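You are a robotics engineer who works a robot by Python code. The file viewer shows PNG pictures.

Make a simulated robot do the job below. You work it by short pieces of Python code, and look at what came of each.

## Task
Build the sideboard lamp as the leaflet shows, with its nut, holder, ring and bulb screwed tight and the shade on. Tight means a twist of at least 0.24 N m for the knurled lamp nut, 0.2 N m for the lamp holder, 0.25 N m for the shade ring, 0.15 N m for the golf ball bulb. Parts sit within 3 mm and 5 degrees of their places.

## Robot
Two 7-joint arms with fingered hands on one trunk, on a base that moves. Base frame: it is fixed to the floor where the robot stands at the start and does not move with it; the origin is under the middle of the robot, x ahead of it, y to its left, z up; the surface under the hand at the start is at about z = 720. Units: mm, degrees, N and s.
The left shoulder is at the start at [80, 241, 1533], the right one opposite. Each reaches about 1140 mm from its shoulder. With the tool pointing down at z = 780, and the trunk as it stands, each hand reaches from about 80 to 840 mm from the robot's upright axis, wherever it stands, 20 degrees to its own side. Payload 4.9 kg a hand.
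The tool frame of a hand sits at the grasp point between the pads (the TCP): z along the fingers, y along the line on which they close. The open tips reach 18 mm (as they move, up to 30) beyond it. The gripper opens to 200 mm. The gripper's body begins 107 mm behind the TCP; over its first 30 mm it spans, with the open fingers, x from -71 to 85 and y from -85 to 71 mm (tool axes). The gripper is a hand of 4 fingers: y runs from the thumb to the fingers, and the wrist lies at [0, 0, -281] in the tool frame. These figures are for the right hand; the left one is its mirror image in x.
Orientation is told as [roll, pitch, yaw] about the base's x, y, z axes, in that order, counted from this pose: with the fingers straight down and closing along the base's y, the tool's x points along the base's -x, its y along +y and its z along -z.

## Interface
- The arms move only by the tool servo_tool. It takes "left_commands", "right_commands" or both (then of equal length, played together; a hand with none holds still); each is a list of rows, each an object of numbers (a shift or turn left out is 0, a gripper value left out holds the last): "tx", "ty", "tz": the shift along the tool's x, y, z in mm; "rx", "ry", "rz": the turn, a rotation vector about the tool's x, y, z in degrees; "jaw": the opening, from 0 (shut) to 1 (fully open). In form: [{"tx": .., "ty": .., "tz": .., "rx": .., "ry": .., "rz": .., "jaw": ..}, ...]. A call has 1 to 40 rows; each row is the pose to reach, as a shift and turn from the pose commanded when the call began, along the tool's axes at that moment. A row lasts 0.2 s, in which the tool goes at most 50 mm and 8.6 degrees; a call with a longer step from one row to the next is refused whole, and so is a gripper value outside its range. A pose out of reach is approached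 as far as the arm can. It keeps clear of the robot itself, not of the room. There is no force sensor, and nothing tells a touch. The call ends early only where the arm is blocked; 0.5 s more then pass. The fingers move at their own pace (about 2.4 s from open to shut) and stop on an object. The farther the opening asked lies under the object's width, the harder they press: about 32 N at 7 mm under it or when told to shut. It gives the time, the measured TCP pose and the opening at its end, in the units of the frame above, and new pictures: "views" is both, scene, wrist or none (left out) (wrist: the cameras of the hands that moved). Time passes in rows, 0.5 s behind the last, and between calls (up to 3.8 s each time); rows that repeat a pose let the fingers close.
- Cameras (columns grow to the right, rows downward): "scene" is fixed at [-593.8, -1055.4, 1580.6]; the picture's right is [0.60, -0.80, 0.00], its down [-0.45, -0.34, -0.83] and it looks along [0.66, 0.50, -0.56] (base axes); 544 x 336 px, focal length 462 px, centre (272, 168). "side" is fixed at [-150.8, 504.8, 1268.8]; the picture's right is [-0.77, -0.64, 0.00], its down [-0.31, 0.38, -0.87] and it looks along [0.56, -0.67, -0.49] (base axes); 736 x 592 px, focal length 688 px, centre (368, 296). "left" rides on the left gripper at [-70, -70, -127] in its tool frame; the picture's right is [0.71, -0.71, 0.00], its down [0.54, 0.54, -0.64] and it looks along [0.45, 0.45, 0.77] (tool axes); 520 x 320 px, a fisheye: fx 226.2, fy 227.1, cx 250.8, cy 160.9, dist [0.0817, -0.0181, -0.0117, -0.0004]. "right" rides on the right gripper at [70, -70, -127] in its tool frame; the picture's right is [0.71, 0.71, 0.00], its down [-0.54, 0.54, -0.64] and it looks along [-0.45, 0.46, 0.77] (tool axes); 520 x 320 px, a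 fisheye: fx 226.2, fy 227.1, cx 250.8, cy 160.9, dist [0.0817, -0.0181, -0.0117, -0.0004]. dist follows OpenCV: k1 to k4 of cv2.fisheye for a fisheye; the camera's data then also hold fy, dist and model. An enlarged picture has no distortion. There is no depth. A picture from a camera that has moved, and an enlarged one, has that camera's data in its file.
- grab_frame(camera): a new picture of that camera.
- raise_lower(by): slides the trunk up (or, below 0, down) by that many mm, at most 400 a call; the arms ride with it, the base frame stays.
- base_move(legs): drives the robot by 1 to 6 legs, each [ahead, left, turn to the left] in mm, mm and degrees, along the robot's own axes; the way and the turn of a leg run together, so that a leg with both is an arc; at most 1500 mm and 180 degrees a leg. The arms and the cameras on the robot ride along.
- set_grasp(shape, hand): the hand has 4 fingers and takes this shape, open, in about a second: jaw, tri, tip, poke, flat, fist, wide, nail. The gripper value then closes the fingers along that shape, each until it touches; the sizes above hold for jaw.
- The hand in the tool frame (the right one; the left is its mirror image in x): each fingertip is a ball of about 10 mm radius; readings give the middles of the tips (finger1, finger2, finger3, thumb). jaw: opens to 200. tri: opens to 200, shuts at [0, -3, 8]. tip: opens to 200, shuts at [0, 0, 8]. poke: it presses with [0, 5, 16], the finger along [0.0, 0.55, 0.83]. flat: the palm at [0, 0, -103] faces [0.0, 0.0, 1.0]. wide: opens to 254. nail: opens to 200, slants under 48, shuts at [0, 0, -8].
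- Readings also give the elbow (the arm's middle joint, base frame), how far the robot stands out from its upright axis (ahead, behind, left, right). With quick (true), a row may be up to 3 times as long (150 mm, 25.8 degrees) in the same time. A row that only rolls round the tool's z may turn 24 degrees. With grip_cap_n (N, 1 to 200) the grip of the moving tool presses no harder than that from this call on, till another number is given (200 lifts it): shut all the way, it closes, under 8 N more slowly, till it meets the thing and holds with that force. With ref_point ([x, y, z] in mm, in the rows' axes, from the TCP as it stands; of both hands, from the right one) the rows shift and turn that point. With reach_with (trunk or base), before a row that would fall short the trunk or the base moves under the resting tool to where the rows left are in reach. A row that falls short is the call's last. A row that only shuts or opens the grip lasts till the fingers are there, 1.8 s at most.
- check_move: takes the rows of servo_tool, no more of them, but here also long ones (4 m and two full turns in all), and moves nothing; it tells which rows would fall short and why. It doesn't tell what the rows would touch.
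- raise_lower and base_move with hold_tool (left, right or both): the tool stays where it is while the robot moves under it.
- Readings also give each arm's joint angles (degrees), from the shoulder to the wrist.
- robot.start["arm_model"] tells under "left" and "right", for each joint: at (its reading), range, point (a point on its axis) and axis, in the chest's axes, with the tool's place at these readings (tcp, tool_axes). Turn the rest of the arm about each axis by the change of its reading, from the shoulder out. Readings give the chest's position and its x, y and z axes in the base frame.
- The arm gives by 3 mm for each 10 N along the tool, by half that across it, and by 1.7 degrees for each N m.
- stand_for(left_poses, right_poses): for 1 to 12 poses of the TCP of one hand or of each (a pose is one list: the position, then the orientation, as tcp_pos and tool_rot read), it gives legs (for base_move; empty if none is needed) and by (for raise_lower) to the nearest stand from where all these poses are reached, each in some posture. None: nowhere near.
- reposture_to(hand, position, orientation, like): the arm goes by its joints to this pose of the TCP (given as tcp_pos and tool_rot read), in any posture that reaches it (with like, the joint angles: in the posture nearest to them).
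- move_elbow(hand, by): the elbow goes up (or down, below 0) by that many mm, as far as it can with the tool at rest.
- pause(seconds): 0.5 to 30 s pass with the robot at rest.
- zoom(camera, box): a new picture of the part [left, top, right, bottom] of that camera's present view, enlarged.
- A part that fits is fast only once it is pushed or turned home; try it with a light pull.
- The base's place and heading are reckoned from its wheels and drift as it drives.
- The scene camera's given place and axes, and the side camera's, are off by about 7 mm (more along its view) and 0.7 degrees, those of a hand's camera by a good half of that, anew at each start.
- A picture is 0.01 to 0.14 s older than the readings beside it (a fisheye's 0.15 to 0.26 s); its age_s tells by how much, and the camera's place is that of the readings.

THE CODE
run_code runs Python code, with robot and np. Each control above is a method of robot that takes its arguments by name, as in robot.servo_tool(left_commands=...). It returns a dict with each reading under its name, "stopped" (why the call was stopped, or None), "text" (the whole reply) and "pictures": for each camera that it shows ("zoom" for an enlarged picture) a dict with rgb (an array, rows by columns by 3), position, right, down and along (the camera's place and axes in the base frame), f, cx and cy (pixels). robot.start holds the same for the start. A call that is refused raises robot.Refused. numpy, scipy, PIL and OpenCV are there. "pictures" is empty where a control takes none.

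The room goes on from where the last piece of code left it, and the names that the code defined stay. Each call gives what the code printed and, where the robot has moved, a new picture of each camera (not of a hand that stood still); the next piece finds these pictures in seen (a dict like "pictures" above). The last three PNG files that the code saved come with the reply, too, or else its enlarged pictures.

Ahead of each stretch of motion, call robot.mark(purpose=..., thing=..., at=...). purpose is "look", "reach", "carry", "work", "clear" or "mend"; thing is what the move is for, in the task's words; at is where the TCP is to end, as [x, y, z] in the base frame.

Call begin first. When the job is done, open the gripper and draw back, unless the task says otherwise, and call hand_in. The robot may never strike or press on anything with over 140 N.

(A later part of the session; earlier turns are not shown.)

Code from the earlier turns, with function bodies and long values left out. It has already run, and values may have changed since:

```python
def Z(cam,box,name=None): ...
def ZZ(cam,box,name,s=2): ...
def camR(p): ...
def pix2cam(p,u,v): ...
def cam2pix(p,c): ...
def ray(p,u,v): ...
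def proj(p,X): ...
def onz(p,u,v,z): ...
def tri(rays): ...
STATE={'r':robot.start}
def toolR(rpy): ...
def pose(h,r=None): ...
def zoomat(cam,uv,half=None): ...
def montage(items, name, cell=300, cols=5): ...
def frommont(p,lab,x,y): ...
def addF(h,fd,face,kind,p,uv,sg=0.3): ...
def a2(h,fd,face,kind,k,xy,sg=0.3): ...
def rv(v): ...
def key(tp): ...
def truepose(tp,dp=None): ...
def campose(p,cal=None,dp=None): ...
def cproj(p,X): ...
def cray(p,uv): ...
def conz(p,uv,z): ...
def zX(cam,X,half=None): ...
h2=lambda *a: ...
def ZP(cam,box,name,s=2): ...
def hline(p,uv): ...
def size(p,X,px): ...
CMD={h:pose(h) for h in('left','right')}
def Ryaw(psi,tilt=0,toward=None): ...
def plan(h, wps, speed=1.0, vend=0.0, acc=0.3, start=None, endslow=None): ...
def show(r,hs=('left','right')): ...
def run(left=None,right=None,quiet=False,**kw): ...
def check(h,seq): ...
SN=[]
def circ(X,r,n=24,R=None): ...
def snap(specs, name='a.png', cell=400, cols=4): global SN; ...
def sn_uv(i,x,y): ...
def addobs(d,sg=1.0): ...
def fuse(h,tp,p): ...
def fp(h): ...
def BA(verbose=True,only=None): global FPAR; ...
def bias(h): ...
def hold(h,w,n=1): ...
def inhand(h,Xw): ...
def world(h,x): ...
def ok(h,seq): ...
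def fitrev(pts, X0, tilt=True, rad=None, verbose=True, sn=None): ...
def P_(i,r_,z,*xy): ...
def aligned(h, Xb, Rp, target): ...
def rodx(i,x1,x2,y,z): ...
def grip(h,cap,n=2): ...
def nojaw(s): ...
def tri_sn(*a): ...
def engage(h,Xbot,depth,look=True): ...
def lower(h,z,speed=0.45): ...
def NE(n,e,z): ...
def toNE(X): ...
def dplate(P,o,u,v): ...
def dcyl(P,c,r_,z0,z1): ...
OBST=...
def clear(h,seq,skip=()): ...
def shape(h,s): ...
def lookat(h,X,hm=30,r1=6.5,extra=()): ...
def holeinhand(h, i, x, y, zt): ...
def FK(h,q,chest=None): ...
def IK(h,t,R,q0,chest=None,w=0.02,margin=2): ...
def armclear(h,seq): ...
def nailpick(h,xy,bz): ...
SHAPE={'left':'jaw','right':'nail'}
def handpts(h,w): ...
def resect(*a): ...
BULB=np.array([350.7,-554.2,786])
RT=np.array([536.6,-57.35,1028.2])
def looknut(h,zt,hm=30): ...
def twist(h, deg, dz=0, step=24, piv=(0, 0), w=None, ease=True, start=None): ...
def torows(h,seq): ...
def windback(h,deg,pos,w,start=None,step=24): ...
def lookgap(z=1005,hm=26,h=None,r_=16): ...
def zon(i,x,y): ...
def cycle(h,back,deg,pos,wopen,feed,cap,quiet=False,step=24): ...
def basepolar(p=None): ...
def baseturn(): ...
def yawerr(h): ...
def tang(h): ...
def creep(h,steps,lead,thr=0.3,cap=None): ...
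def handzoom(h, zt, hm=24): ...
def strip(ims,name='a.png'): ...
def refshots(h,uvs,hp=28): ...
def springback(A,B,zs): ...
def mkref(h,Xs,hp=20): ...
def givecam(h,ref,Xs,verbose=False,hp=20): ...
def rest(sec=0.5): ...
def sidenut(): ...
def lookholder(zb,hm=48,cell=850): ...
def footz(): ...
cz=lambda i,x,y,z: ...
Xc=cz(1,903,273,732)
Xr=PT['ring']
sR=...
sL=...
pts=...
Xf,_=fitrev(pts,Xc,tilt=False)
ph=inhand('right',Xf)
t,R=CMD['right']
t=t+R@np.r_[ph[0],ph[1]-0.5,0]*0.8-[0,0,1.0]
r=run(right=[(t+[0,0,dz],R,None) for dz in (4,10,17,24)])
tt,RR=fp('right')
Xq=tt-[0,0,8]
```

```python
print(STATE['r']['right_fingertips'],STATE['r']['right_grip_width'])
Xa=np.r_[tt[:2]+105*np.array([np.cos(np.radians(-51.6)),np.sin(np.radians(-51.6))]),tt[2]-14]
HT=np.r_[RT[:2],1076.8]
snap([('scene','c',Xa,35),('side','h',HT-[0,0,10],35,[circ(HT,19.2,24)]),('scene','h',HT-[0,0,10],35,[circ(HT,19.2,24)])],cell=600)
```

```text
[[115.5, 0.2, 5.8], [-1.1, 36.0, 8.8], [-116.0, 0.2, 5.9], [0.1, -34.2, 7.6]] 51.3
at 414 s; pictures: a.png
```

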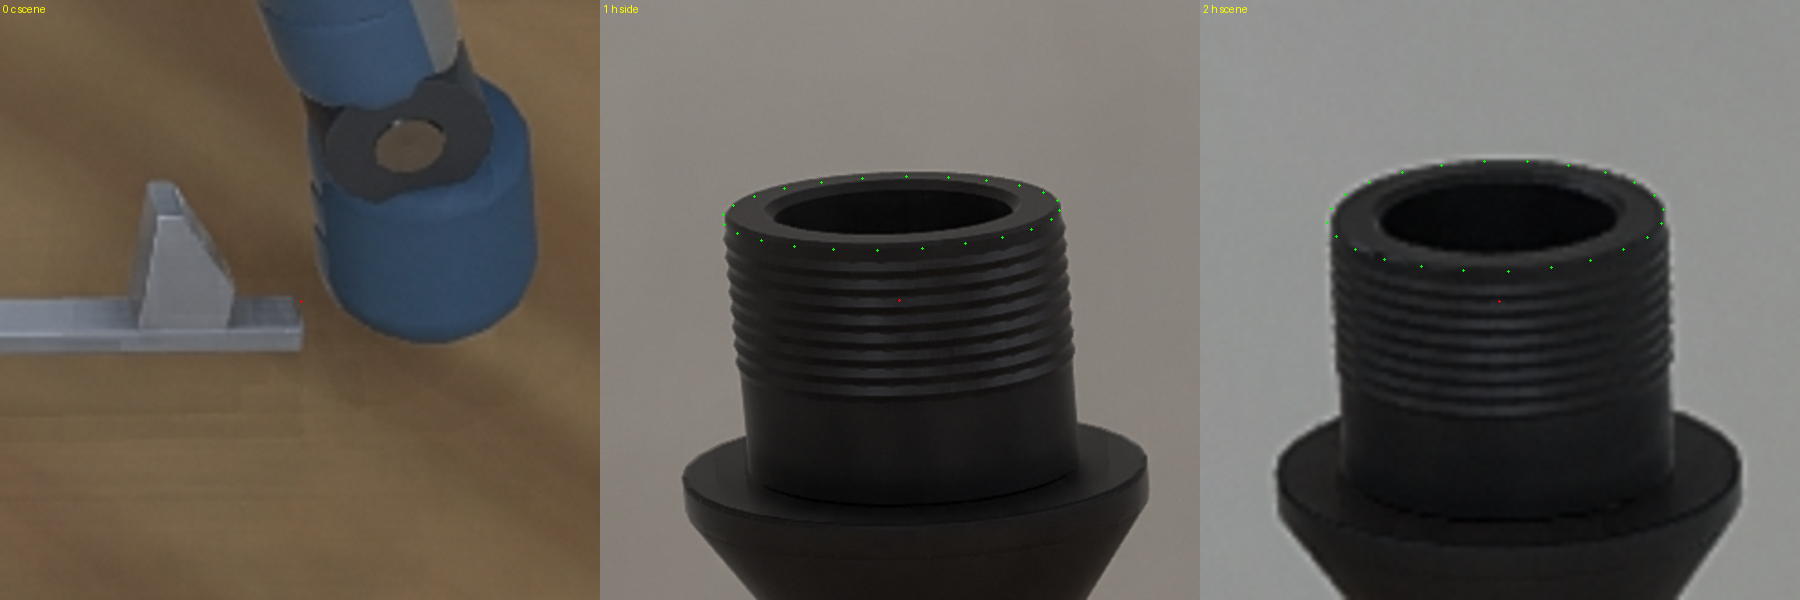

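```python
HT=tri_sn((1,892,207),(2,1498,212))
s=nojaw(plan('right',[([216,-703,950],Ryaw(-45),None,90),([380,-360,1135],Ryaw(-20),None,120),([537.6,-59.6,1128],Ryaw(-3),None,18),([537.6,-59.6,1102],Ryaw(-3),None)],speed=0.75,acc=0.12))
clear('right',s); print(len(s))
if ok('right',s):
    r=run(right=s); rest(); print(bias('right'))
    tt,RR=fp('right'); Xq=tt-[0,0,8]; ov=[circ(Xq,28,36),circ(HT,19.2,24)]
    snap([('side','c',Xq-[0,0,10],45,ov),('scene','c',Xq-[0,0,10],45,ov),('side','c',Xq,125),('scene','c',Xq,125)],cell=800,cols=2)
```

```text
tri [ 536.76  -57.56 1077.31] [0.1, 0.1]
{'rod': (22.0, 34, [0.0, 10.0, -8.0])}
35
right tcp [ 539.1  -58.  1105.3] err [1.5 1.6 3.3] rot [0.4, 0.1, -3.0] rerr [ 0.4   0.08 -0.  ] w 51.4 
   tips [[115.5, 0.2, 5.8], [-1.1, 36.0, 8.8], [-116.0, 0.2, 5.9], [0.1, -34.2, 7.6]] 
   q [33.5, 81.2, -111.7, 115.7, 71.8, -74.4, -0.5] elbow [468.3, -452.3, 1513.0]
t 421.6 chest [6.3, 0.4, 1592.9] stopped None
(array([1.35, 1.71, 3.54]), array([ 0.36,  0.03, -0.08]))
at 422 s; pictures: scene, right, side, a.png
```

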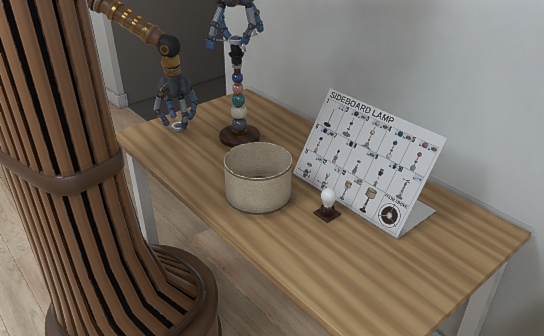

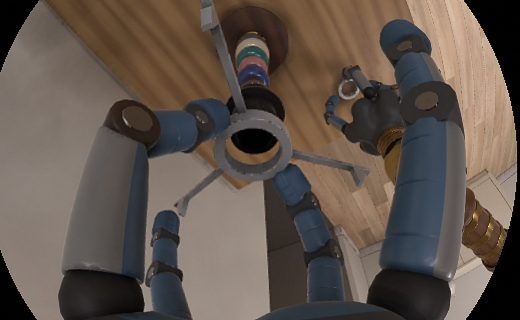

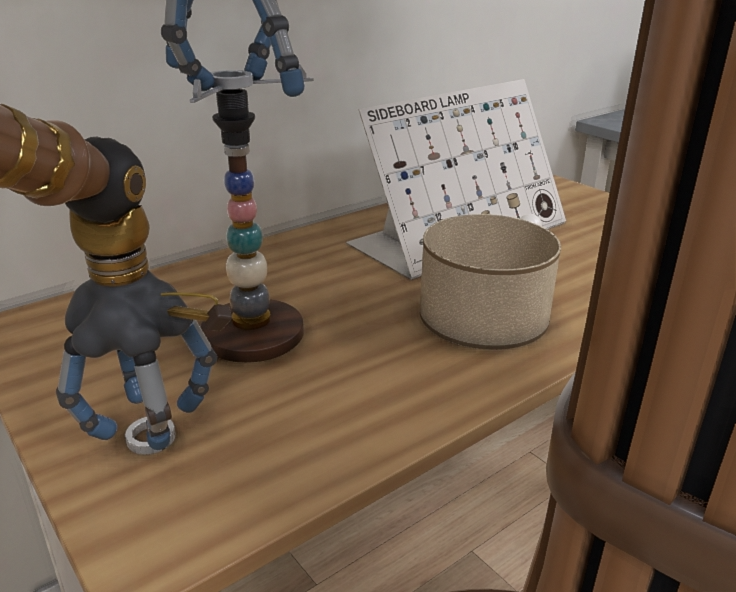

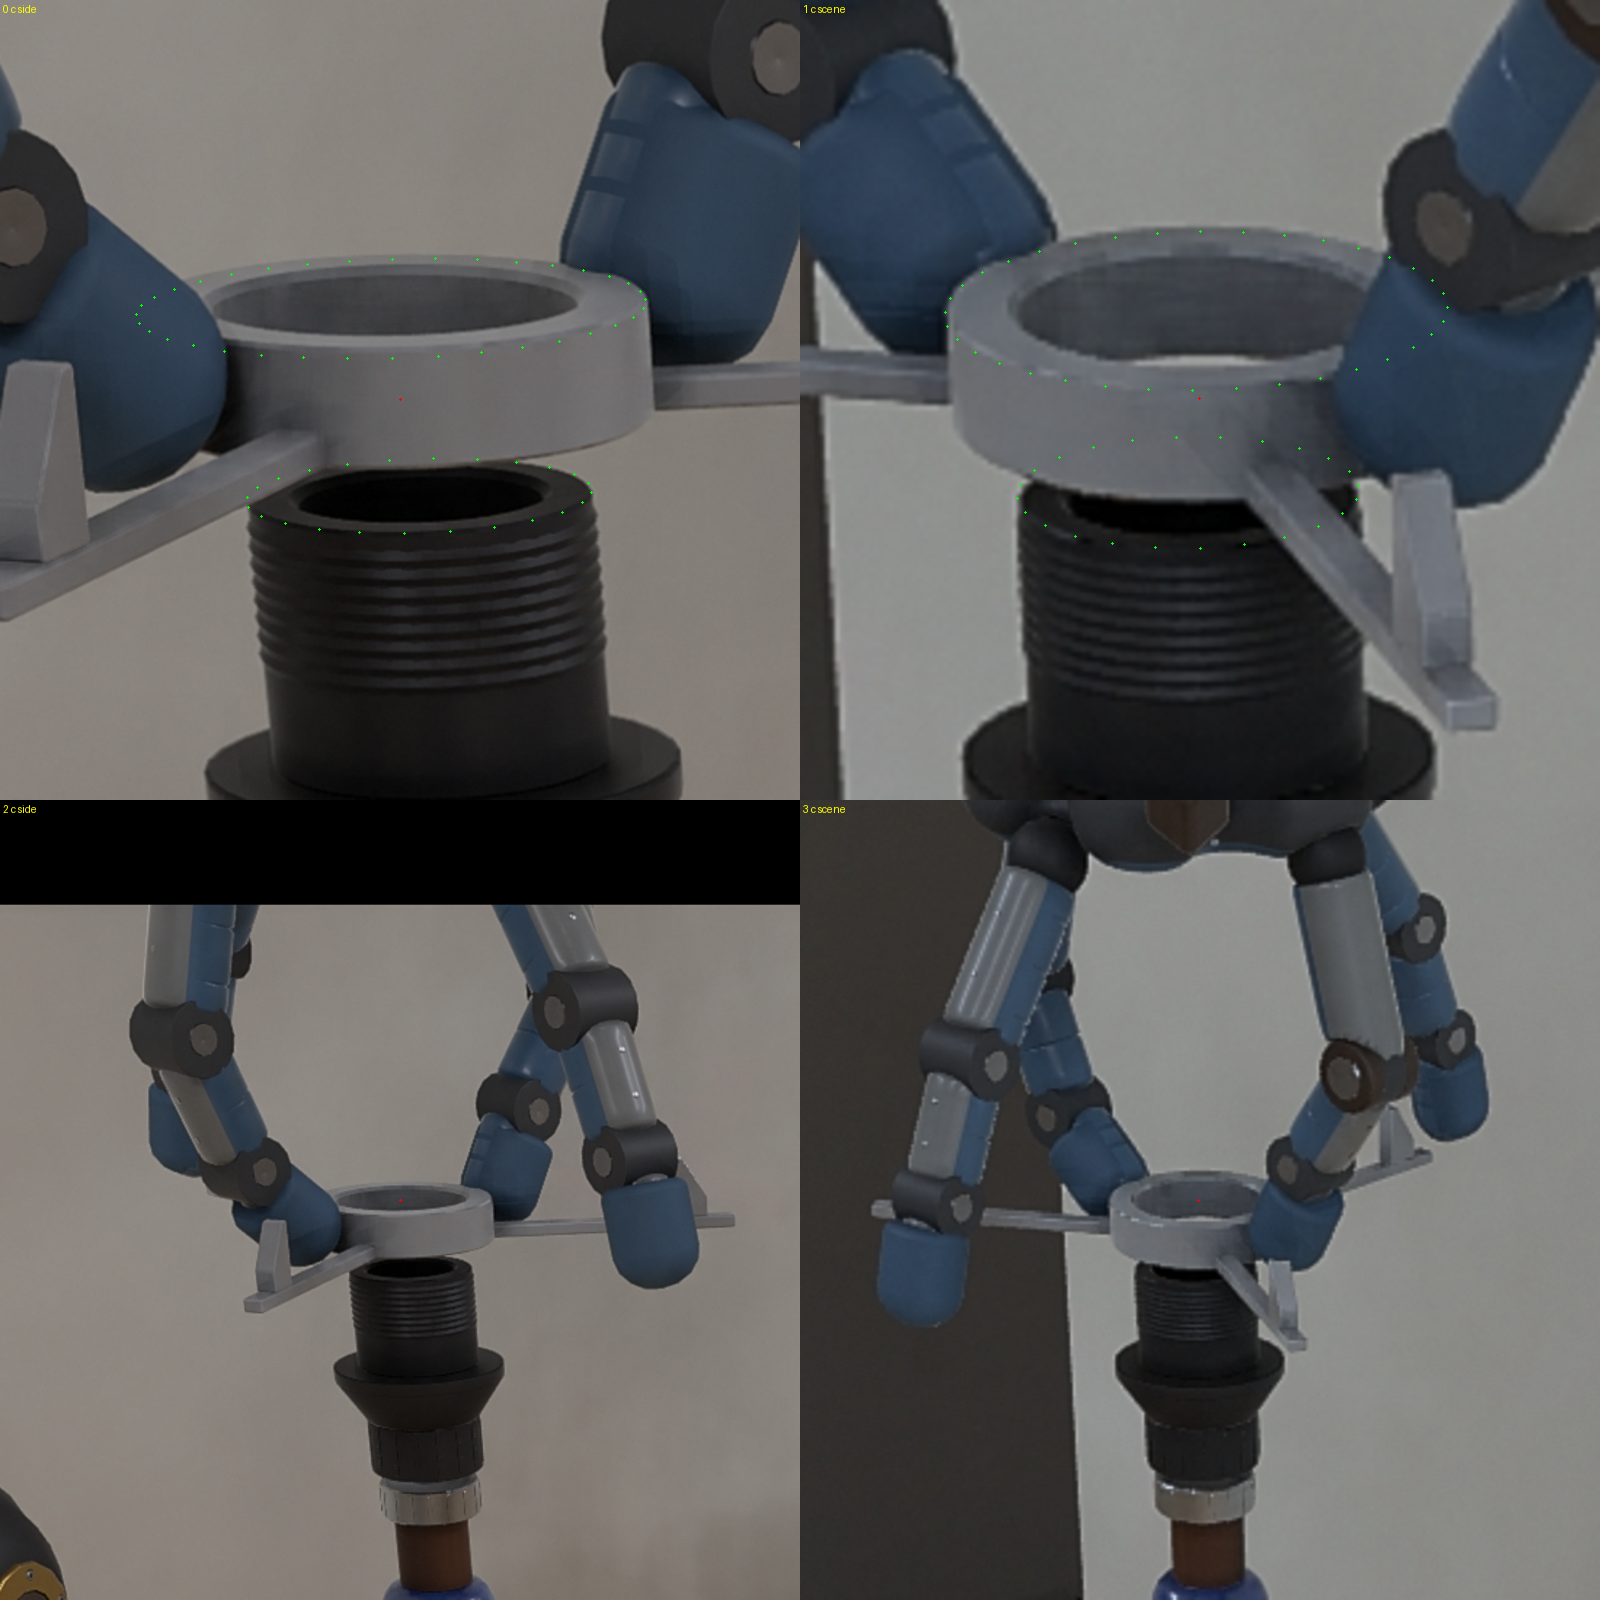

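```python
pts=P_(0,27.8,0,(650,300),(400,254),(400,350),(550,332),(260,346),(540,259))+P_(1,27.8,0,(949,315),(1200,226),(1180,391),(1030,372),(1330,236))+P_(0,27.8,-12,(655,408),(420,464),(560,446))+P_(1,27.8,-12,(953,418),(1170,498),(1030,478))+P_(0,20,-0.8,(578,302))+P_(1,20,-0.8,(1020,318))
Xf,Rf=fitrev(pts,Xq); Xbot=Xf-Rf[:,2]*12; print(Xbot,Xbot-HT)
print(tri_sn((2,258,1300),(3,880,1207)),tri_sn((2,729,1216),(3,1297,1338)))
```

```text
fit [ 538.63  -58.49 1098.16    0.75   -0.46] res [-0.   -0.01  0.1   0.73 -0.09 -0.19 -0.02  0.09 -0.14 -0.21 -0.02  0.15 -0.04  0.49 -0.05 -0.23 -0.32  0.02  0.09]
[ 538.73  -58.33 1086.16] [ 1.97 -0.77  8.85]
tri [ 491.58   34.13 1089.55] [0.4, 0.4]
tri [ 481.84 -145.14 1087.7 ] [0.3, 0.3]
[ 491.58   34.13 1089.55] [ 481.84 -145.14 1087.7 ]
at 422 s; pictures: none, as the robot has not moved
```

```python
t,R=CMD['right']; t=t+[-1.9,0.8,0]
r=run(right=[(t-[0,0,z],R,None) for z in (1.5,4.5,6.8)]); rest()
Xq=np.r_[HT[:2],1091.3]; ov=[circ(Xq,28,36),circ(HT,19.2,24)]
snap([('side','c',Xq-[0,0,10],45,ov),('scene','c',Xq-[0,0,10],45,ov)],cell=800,cols=2)
```

```text
right tcp [ 534.8  -56.7 1098.2] err [-0.9  2.1  3. ] rot [0.3, 0.1, -3.0] rerr [ 0.3   0.08 -0.  ] w 51.4 
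   tips [[115.5, 0.2, 5.8], [-1.1, 36.0, 8.8], [-116.0, 0.2, 5.9], [0.1, -34.2, 7.6]] 
   q [33.3, 80.5, -112.3, 115.5, 70.9, -74.2, -0.1] elbow [470.8, -448.4, 1503.5]
t 423.0 chest [6.3, 0.3, 1592.9] stopped None
at 424 s; pictures: scene, right, side, a.png
```

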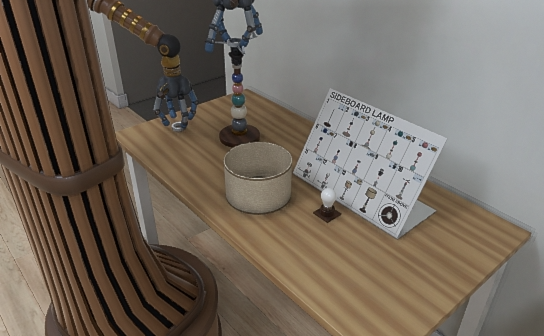

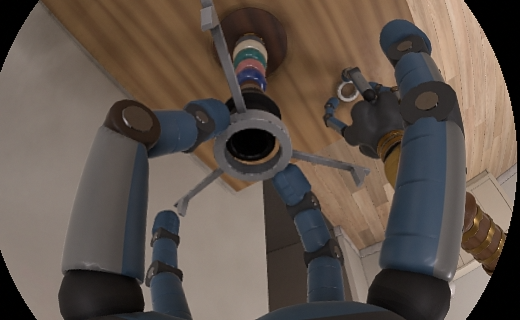

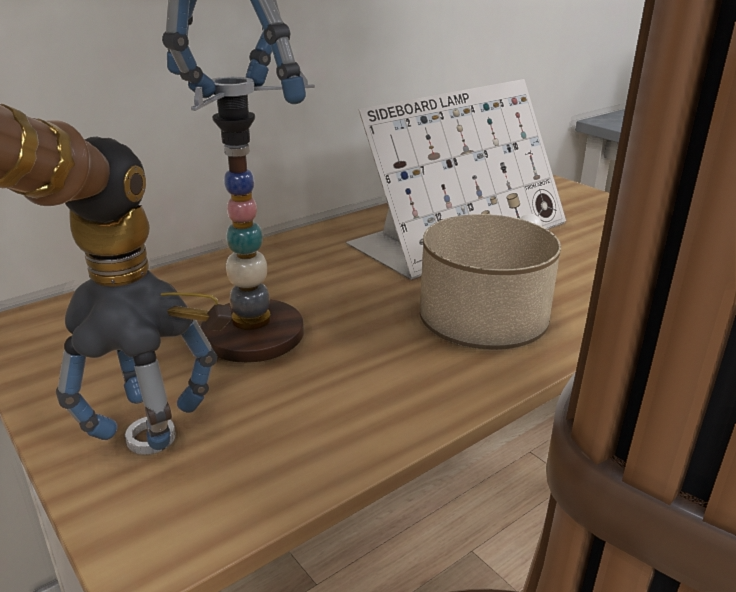

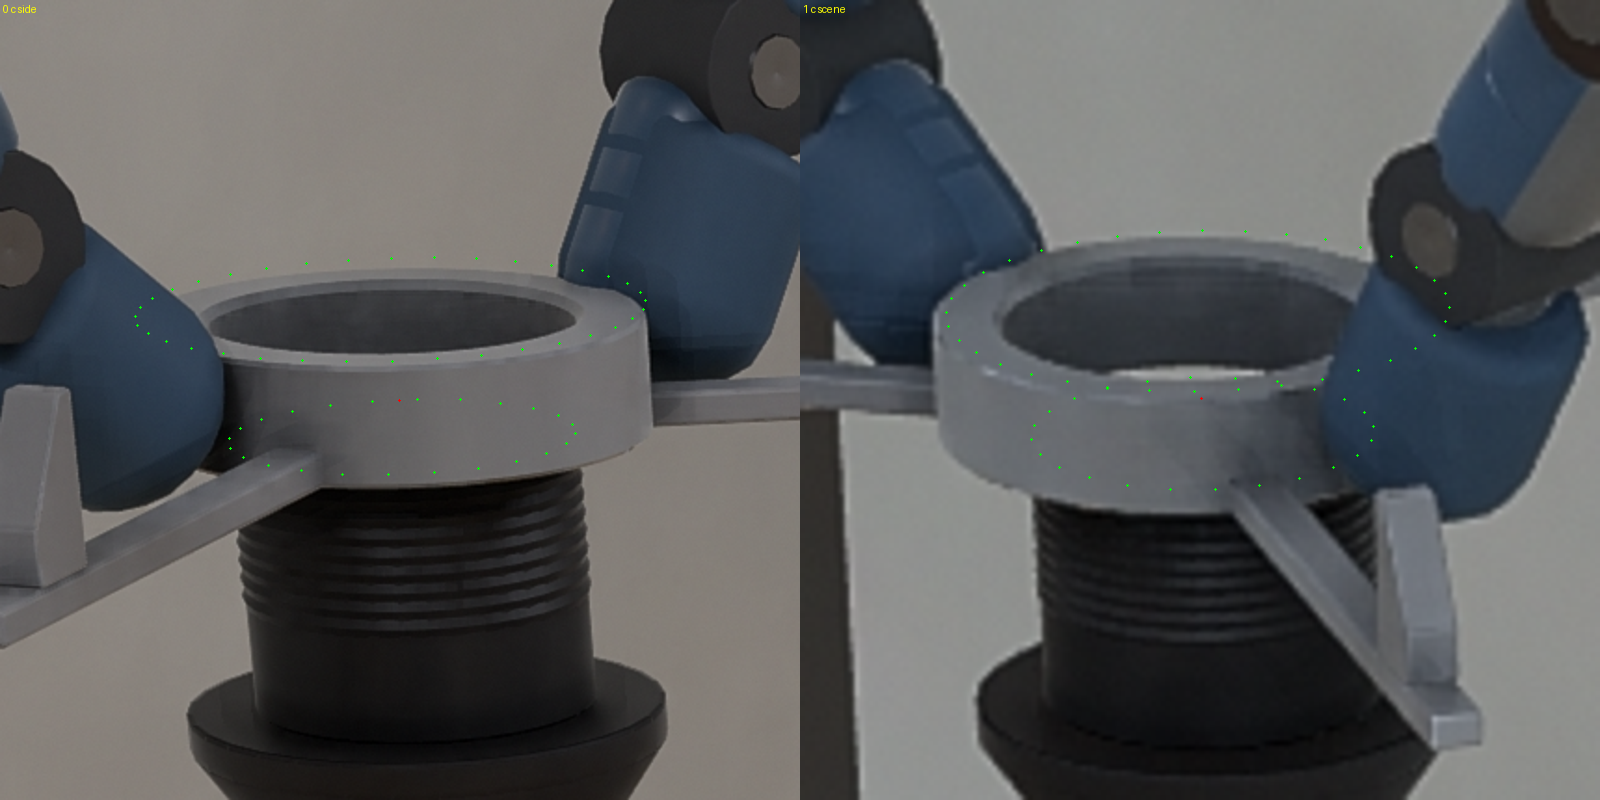

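```python
pts=P_(0,27.8,0,(648,316),(400,268),(400,372),(550,353),(260,367),(540,273))+P_(1,27.8,0,(934,327),(1190,236),(1170,405),(1015,384),(1320,246))+P_(0,27.8,-12,(653,425),(420,487),(560,468))+P_(1,27.8,-12,(938,428),(1160,512),(1015,491))+P_(0,20,-0.8,(577,318))+P_(1,20,-0.8,(1003,328))
Xf,Rf=fitrev(pts,Xq); Xbot=Xf-Rf[:,2]*12; d=HT-Xbot; print(Xbot,d)
t,R=CMD['right']; t=t+np.r_[d[:2]*0.6,0]
r=run(right=[(t,R,None)],quiet=True); rest()
Xq=np.r_[HT[:2],Xf[2]]; ov=[circ(Xq,28,36),circ(HT,19.2,24)]
snap([('side','c',Xq-[0,0,10],45,ov),('scene','c',Xq-[0,0,10],45,ov)],cell=800,cols=2)
```

```text
fit [ 535.19  -56.65 1090.58    0.49   -0.77] res [ 0.01  0.11  0.02  0.61 -0.07 -0.16  0.09  0.04 -0.17  0.07 -0.11  0.15 -0.25  0.23 -0.06 -0.26 -0.19 -0.12 -0.07]
[ 535.35  -56.55 1078.58] [ 1.41 -1.01 -1.27]
at 425 s; pictures: scene, side, a.png
```

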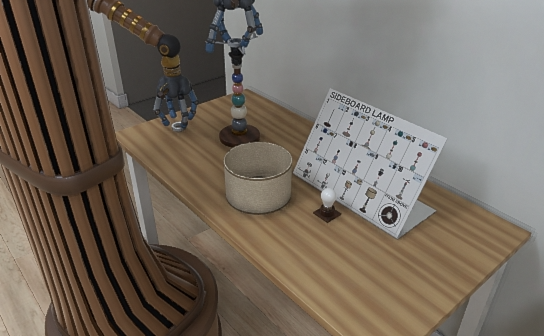

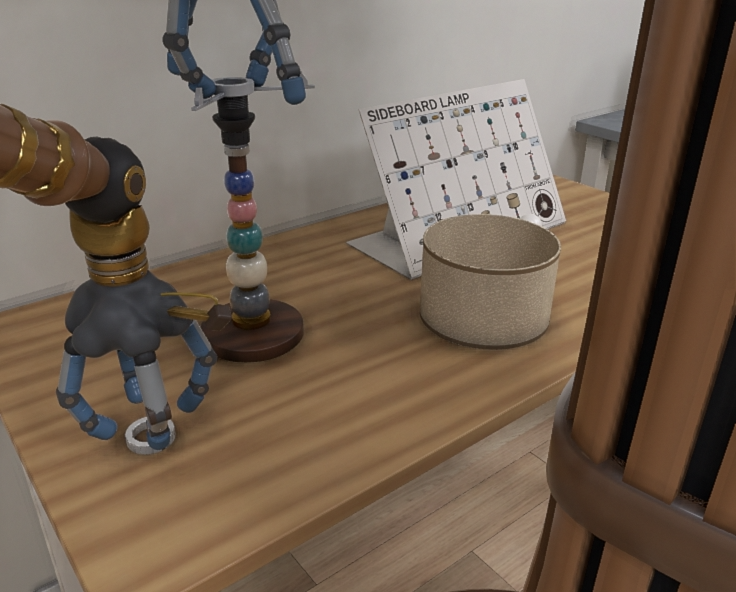

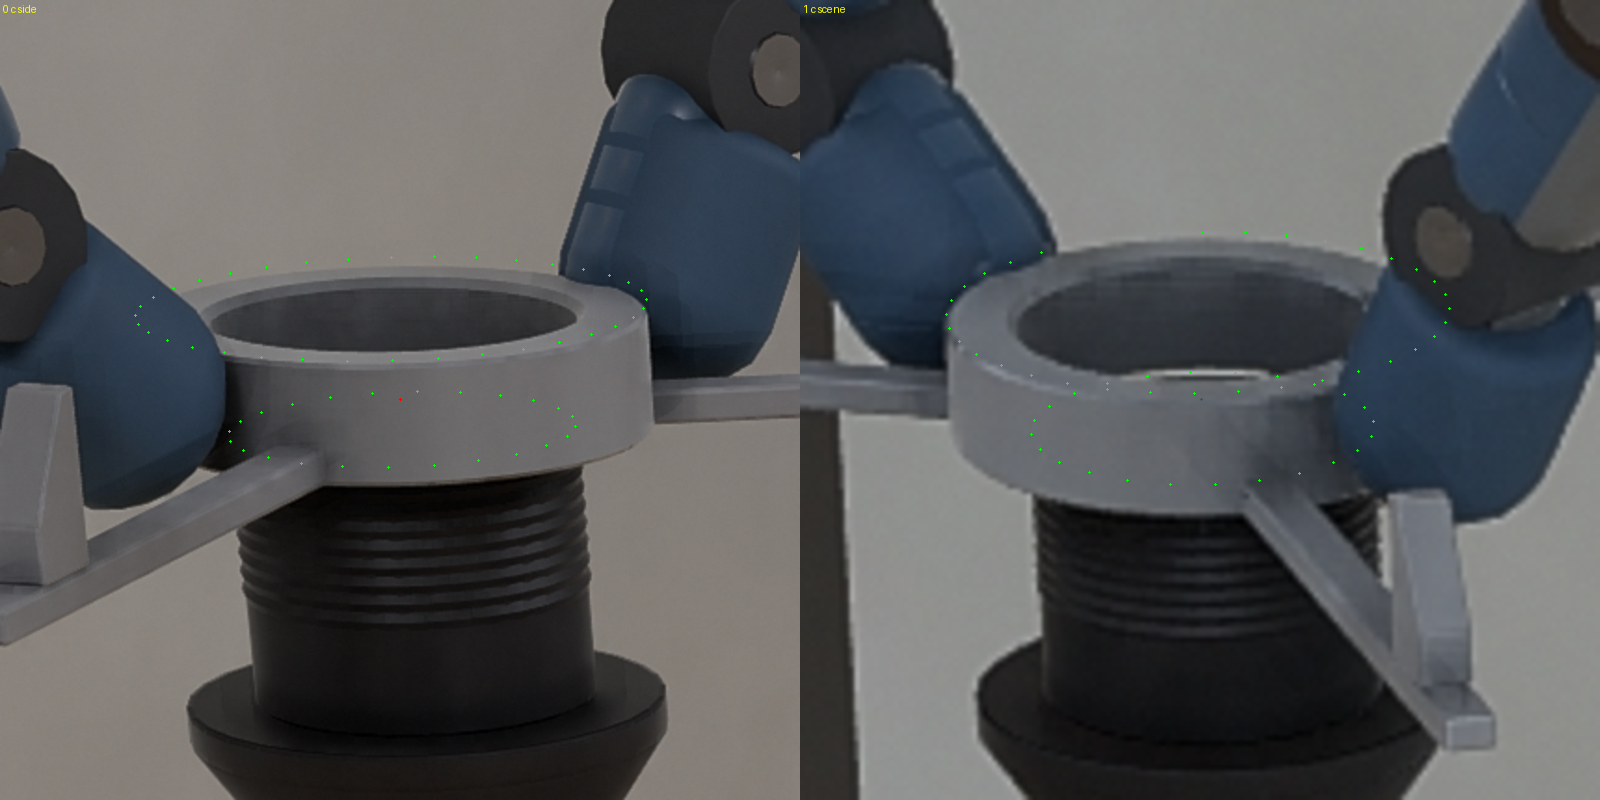

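```python
t,R=CMD['right']
r=run(right=[(t-[0,0,z],R,None) for z in (1.5,3.5,6,9,12)]); rest(); print(bias('right'))
Xq=np.r_[HT[:2],1078]; ov=[circ(Xq,28,36),circ(HT,19.2,24)]
snap([('side','c',Xq-[0,0,10],45,ov),('scene','c',Xq-[0,0,10],45,ov)],cell=800,cols=2)
```

```text
right tcp [ 536.3  -58.1 1084.7] err [-0.25  1.3   1.5 ] rot [0.4, 0.1, -3.0] rerr [ 0.4   0.08 -0.  ] w 51.1 
   tips [[115.5, 0.2, 5.8], [-1.1, 36.0, 8.8], [-116.0, 0.2, 5.9], [0.1, -34.2, 7.6]] 
   q [33.3, 79.5, -113.2, 114.5, 69.9, -73.6, -0.6] elbow [467.8, -449.8, 1497.2]
t 425.9 chest [6.3, 0.3, 1592.9] stopped None
(array([-0.18,  1.74,  1.51]), array([ 0.41,  0.05, -0.06]))
at 426 s; pictures: scene, right, side, a.png
```

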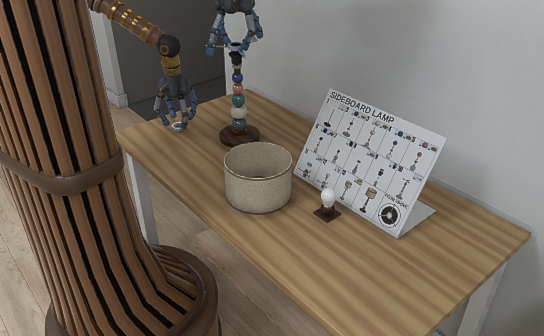

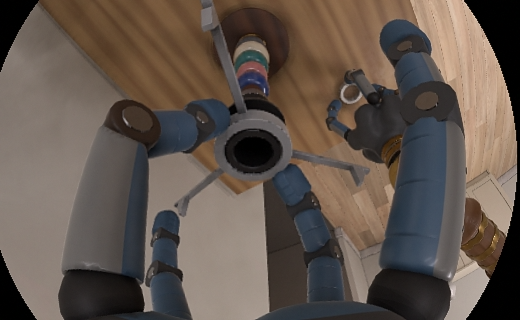

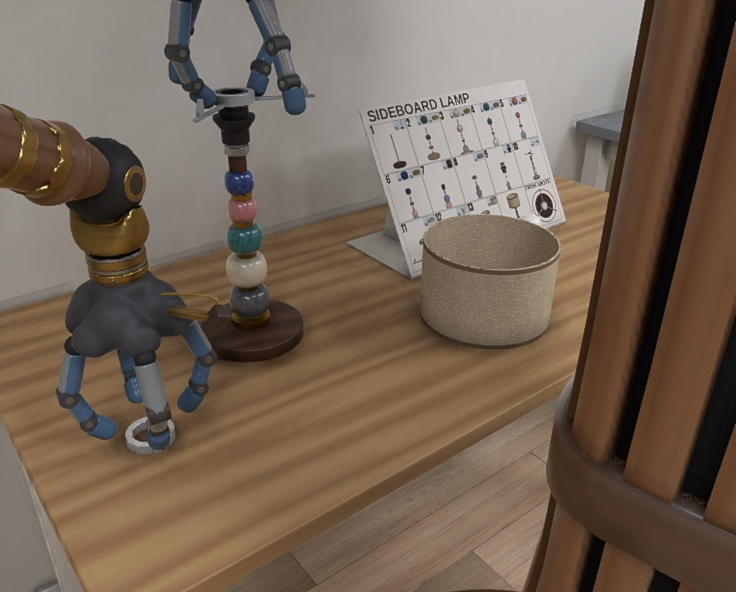

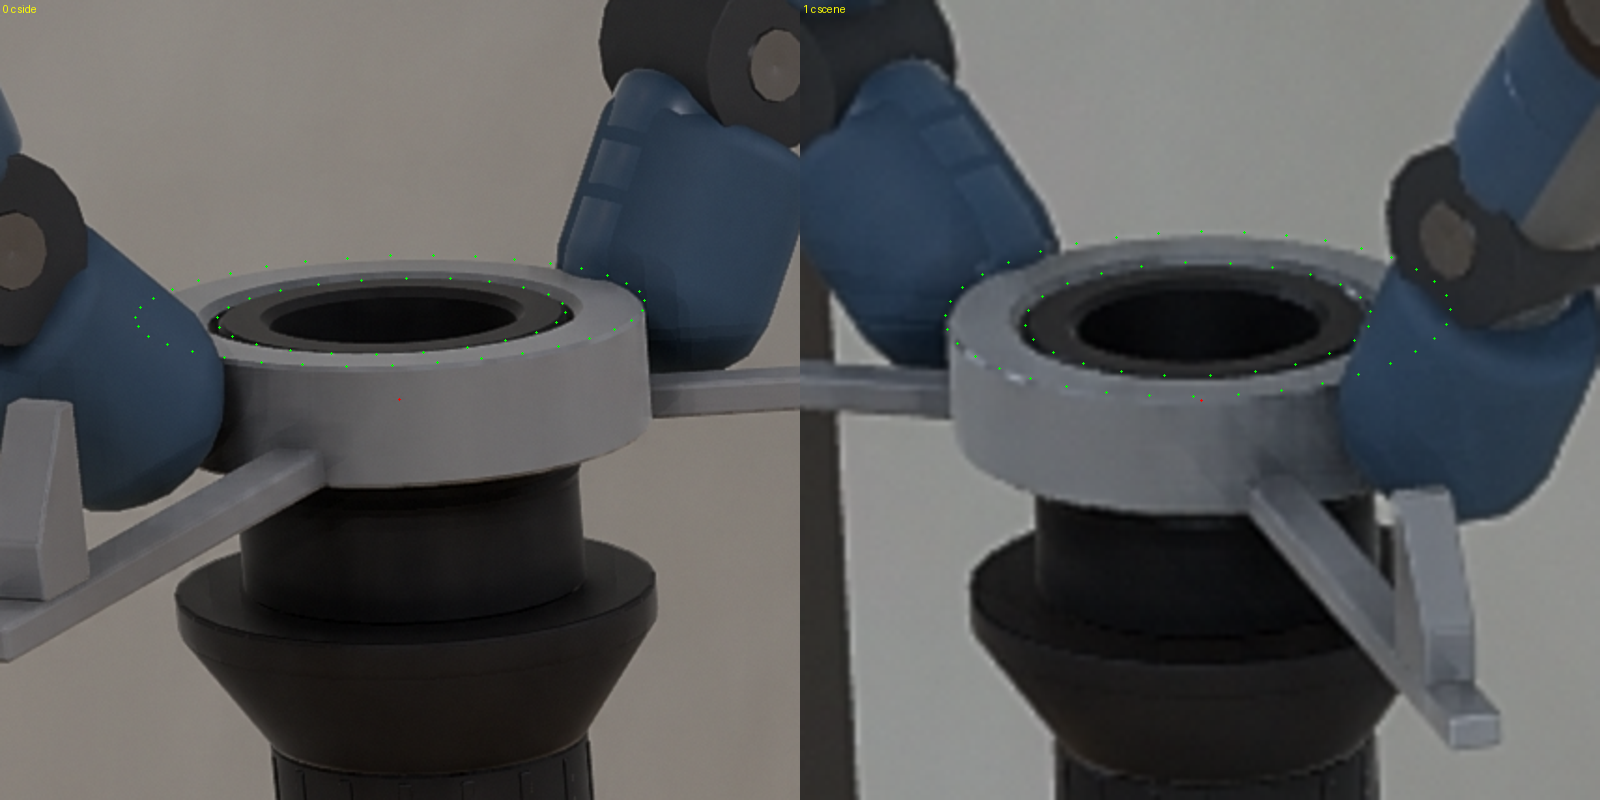

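```python
t,R=CMD['right']
r=run(right=[(t-[0,0,z],R,None) for z in (3,8,13,16.5,18.6)],quiet=True); print(bias('right'))
robot.mark(purpose='clear',thing='shade carrier',at=[537,-58,1110])
r=run(right=hold('right',72,1)); rest()
Xq=np.r_[HT[:2],1059.2]; ov=[circ(Xq,28,36),circ(HT,19.2,24),circ(Xq-[0,0,12],28,36)]
snap([('side','c',Xq-[0,0,0],45,ov),('scene','c',Xq-[0,0,0],45,ov),('scene','b',BULB-[0,0,18],55),('side','b',BULB,40)],cell=800,cols=2)
```

```text
(array([-0.22,  0.5 ,  2.25]), array([ 0.26,  0.01, -0.09]))
right tcp [ 536.2  -58.2 1066.8] err [-0.35  1.2   2.2 ] rot [0.4, 0.1, -3.0] rerr [ 0.4   0.08 -0.  ] w 70.9 
   tips [[142.0, -0.2, -10.4], [-0.2, 46.5, 8.7], [-144.6, -0.3, -11.8], [-0.2, -46.4, 7.7]] 
   q [33.1, 78.0, -114.5, 113.1, 68.3, -72.8, -1.0] elbow [466.2, -446.1, 1484.8]
t 429.4 chest [6.2, 0.4, 1592.9] stopped None
at 430 s; pictures: scene, right, side, a.png
```

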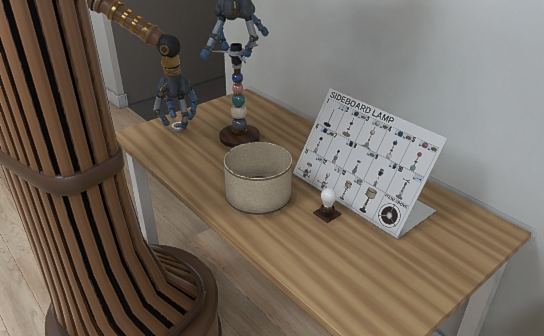

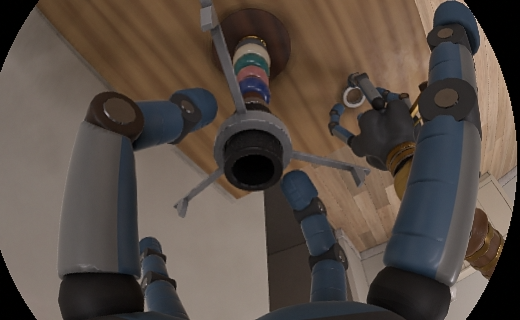

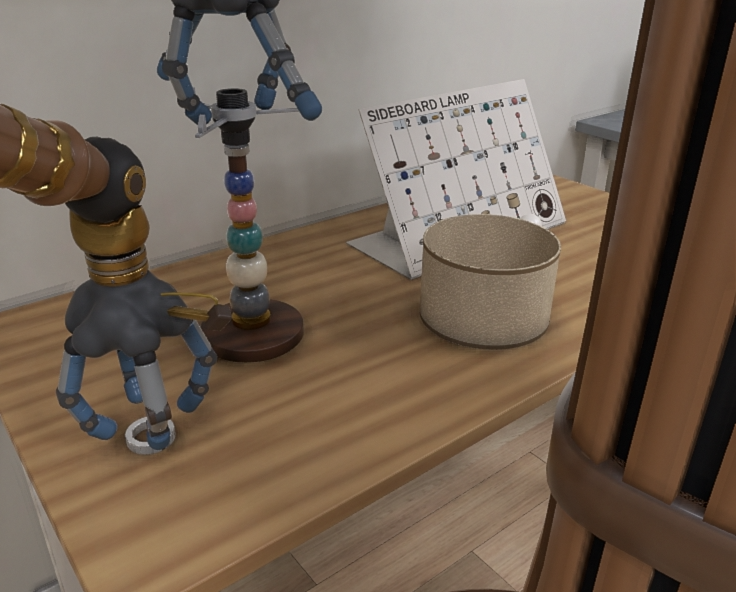

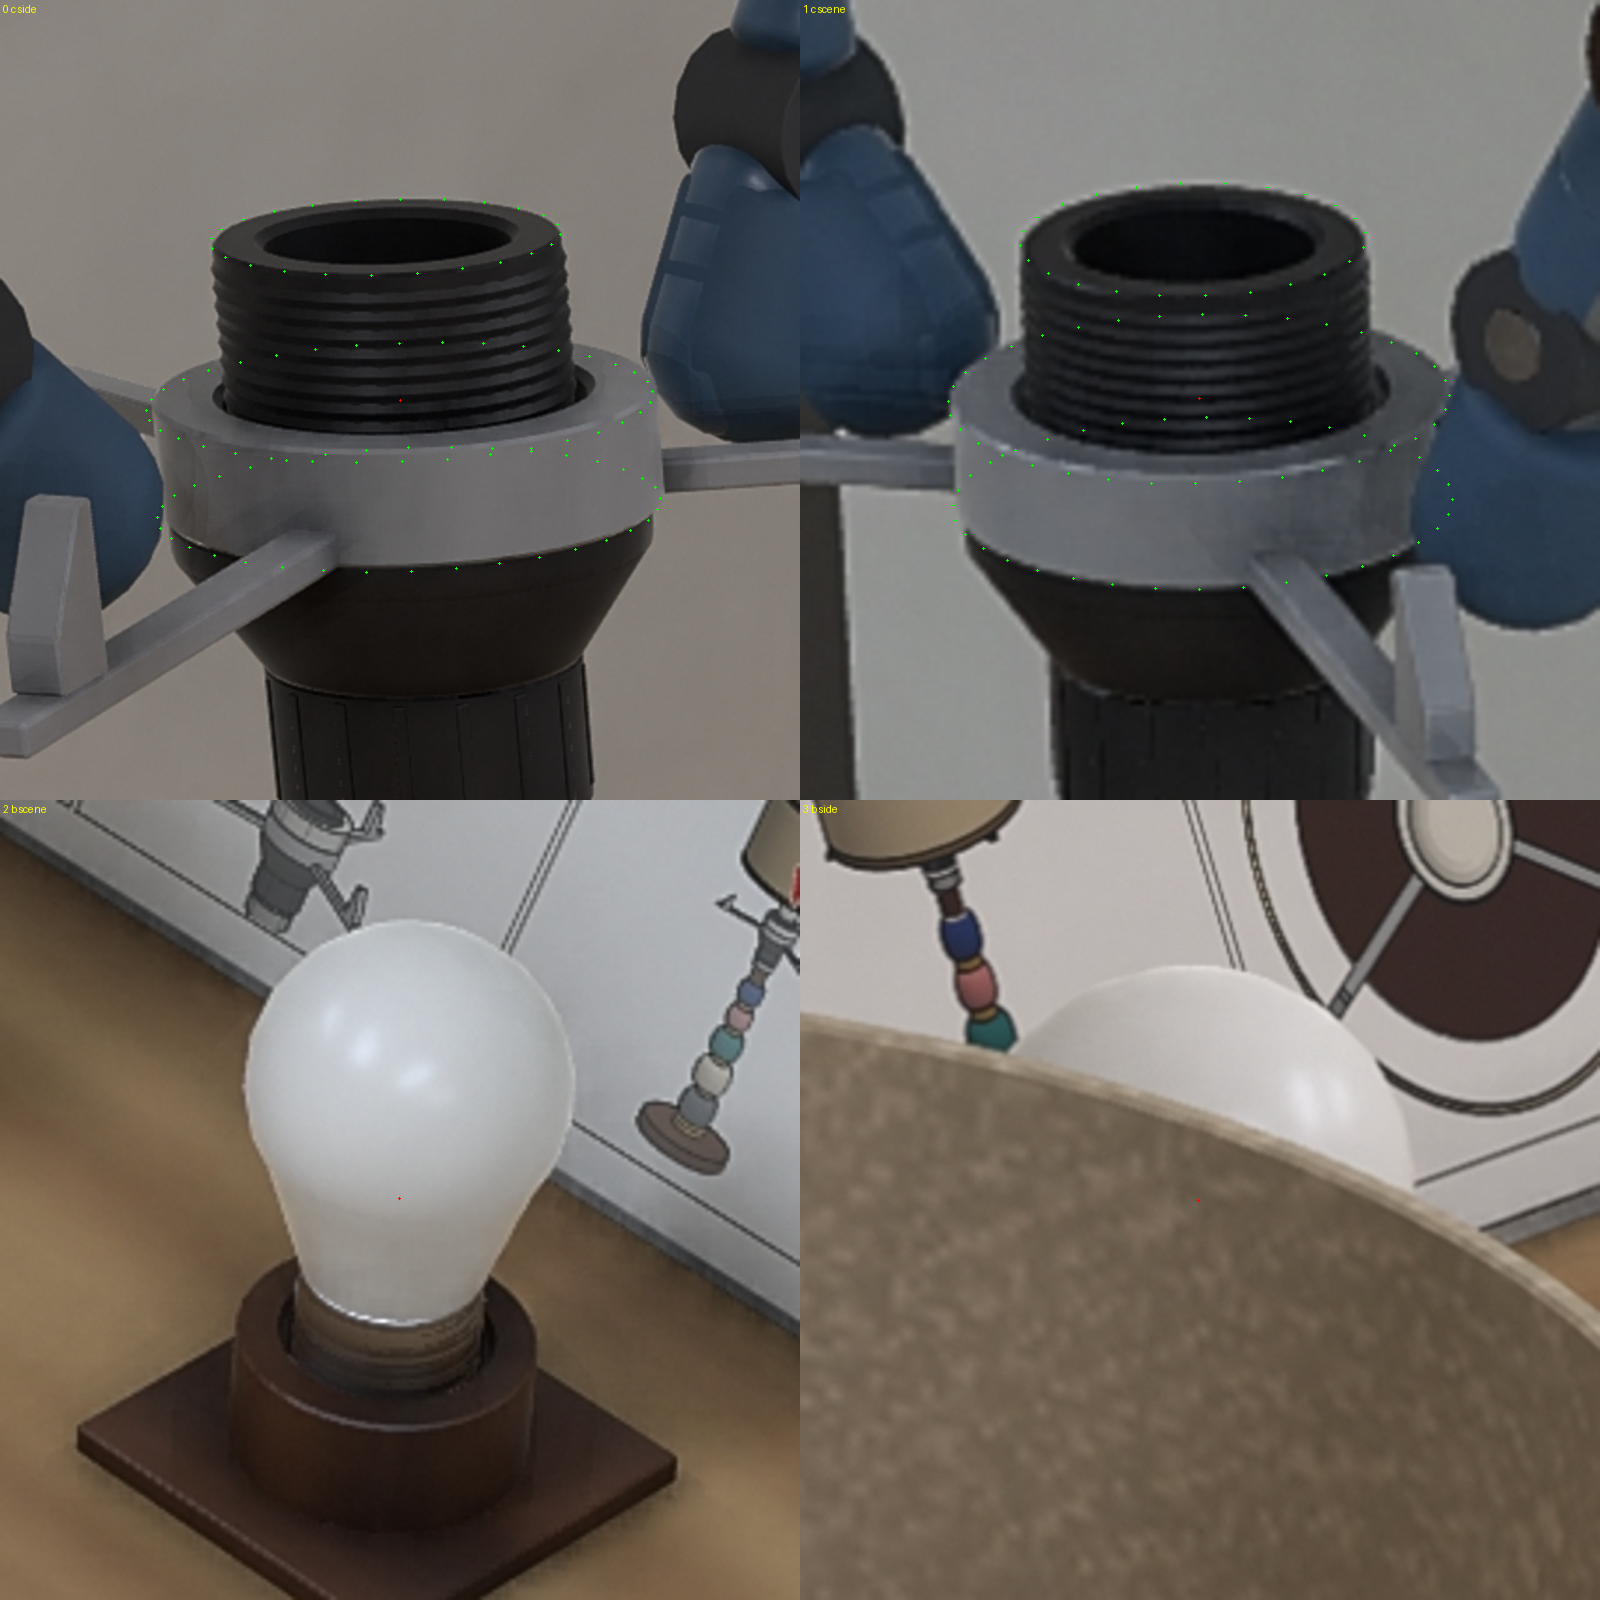

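```python
BULB=tri_sn((2,410,1082),(3,1192,1191))
sR=plan('right',[([536.5,-59.4,1135],None,72,25),([370,-480,1000],Ryaw(30),72)],speed=0.9)
sL=plan('left',[([452.6,178.2,738.5],None,66)],speed=0.2,acc=0.1)
robot.mark(purpose='reach',thing='shade ring',at=[452.6,178.9,739])
clear('right',sR)
if ok('right',sR):
    r=run(left=sL,right=sR); print(bias('left'),fp('left')[0])
    snap([('left','r',Xr,50,[circ(Xr,28,36)]),('side','r',Xr,50,[circ(Xr,28,36)]),('scene','r',Xr,50,[circ(Xr,28,36)])],cell=600)
```

```text
tri [ 351.45 -553.69  787.14] [0.2, 0.2]
{'rod': (13.7, 0, [0.0, 46.0, -8.0])}
left tcp [451.7 177.9 739.9] err [-0.9 -0.3  1.4] rot [0.1, -0.1, -110.2] rerr [-0.13 -0.06 -0.2 ] w 66.8 
   tips [[-42.6, 0.1, 7.6], [-0.1, 43.2, 8.3], [43.4, -0.1, 8.2], [0.4, -43.0, 7.6]] 
   q [53.6, 47.3, -132.4, 86.4, 39.9, -57.3, 45.5] elbow [287.3, 475.4, 1269.5]
right tcp [ 371.  -479.2 1005. ] err [1.  0.8 5. ] rot [0.1, -0.1, 29.7] rerr [ 0.14 -0.04 -0.3 ] w 71.0 
   tips [[144.7, 0.5, -10.7], [-0.2, 46.5, 8.7], [-145.4, 0.1, -14.0], [-0.2, -46.4, 7.7]] 
   q [85.9, 90.4, -138.9, 123.2, 58.2, -50.5, -70.9] elbow [137.4, -681.9, 1563.4]
t 434.3 chest [3.9, -2.3, 1593.3] stopped None
(array([-0.53,  0.91,  0.89]), array([-0.11, -0.04, -0.17])) [452.07 179.11 739.39]
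at 434 s; pictures: scene, right, left, side, a.png
```

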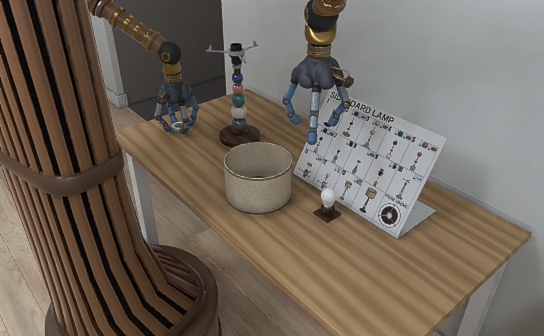

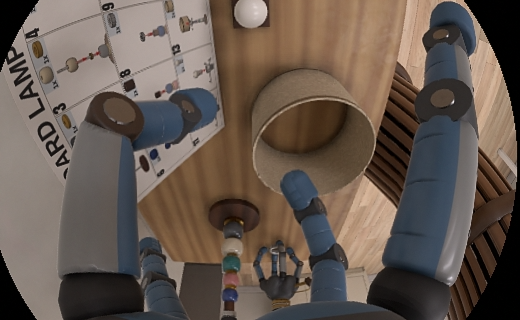

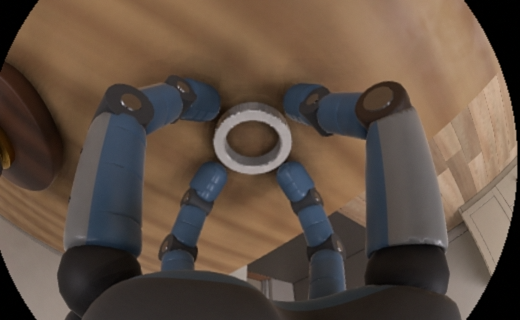

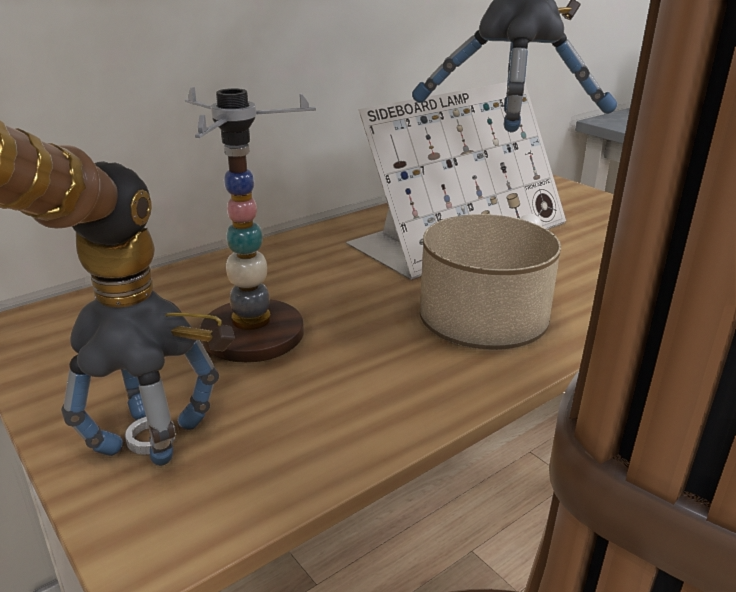

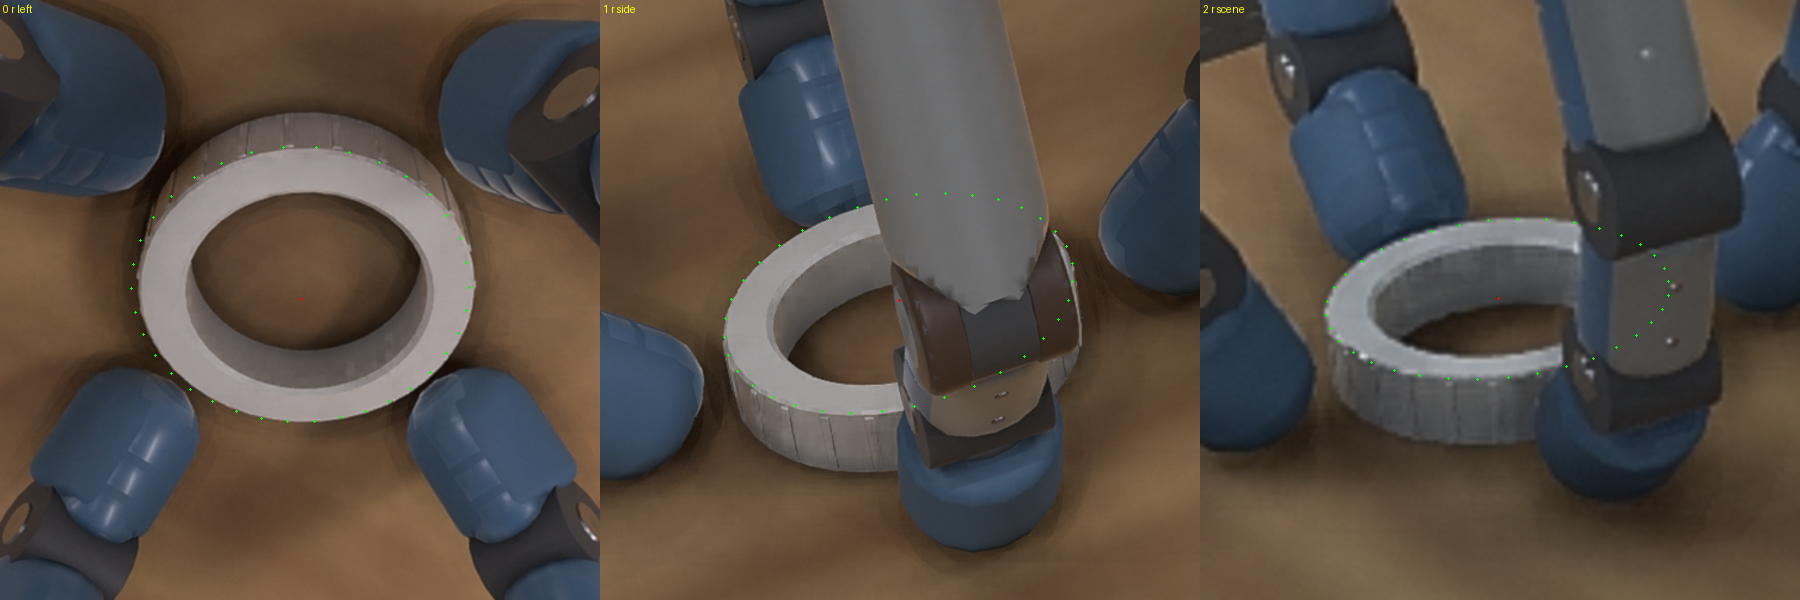

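```python
t,R=CMD['left']; t=t+[0,0,-1.0]
r=run(left=[(t,R,None)]+[(t,R,0)]*6,grip_cap_n=6,quiet=True); print('shut',r['left_grip_width'],r['left_tcp_pos'],r['left_fingertips'])
robot.mark(purpose='carry',thing='shade ring',at=[537,-58,1082])
r=run(left=[(t+[0,0,dz],R,None) for dz in (4,10,17,24)])
tt,RR=fp('left'); Xq=tt-[0,0,7]
snap([('left','r',Xq,50,[circ(Xq,28,36)]),('side','r',Xq,50,[circ(Xq,28,36)]),('scene','r',Xq,50,[circ(Xq,28,36)])],cell=600)
```

```text
shut 52.2 [451.8, 178.3, 739.5] [[-35.1, -0.7, 8.2], [0.1, 36.2, 7.8], [36.4, 0.1, 6.6], [-0.4, -33.5, 7.6]]
left tcp [452.2 180.5 761.1] err [-0.4  2.3 -0.4] rot [0.1, -0.1, -110.1] rerr [-0.13 -0.06 -0.1 ] w 52.5 
   tips [[-35.1, -0.7, 8.2], [0.1, 36.2, 7.8], [36.4, 0.1, 6.6], [-0.4, -33.5, 7.6]] 
   q [54.9, 48.9, -132.4, 90.4, 39.9, -59.5, 46.3] elbow [287.1, 484.0, 1276.7]
t 437.2 chest [4.2, -2.2, 1593.2] stopped None
at 437 s; pictures: scene, left, side, a.png
```

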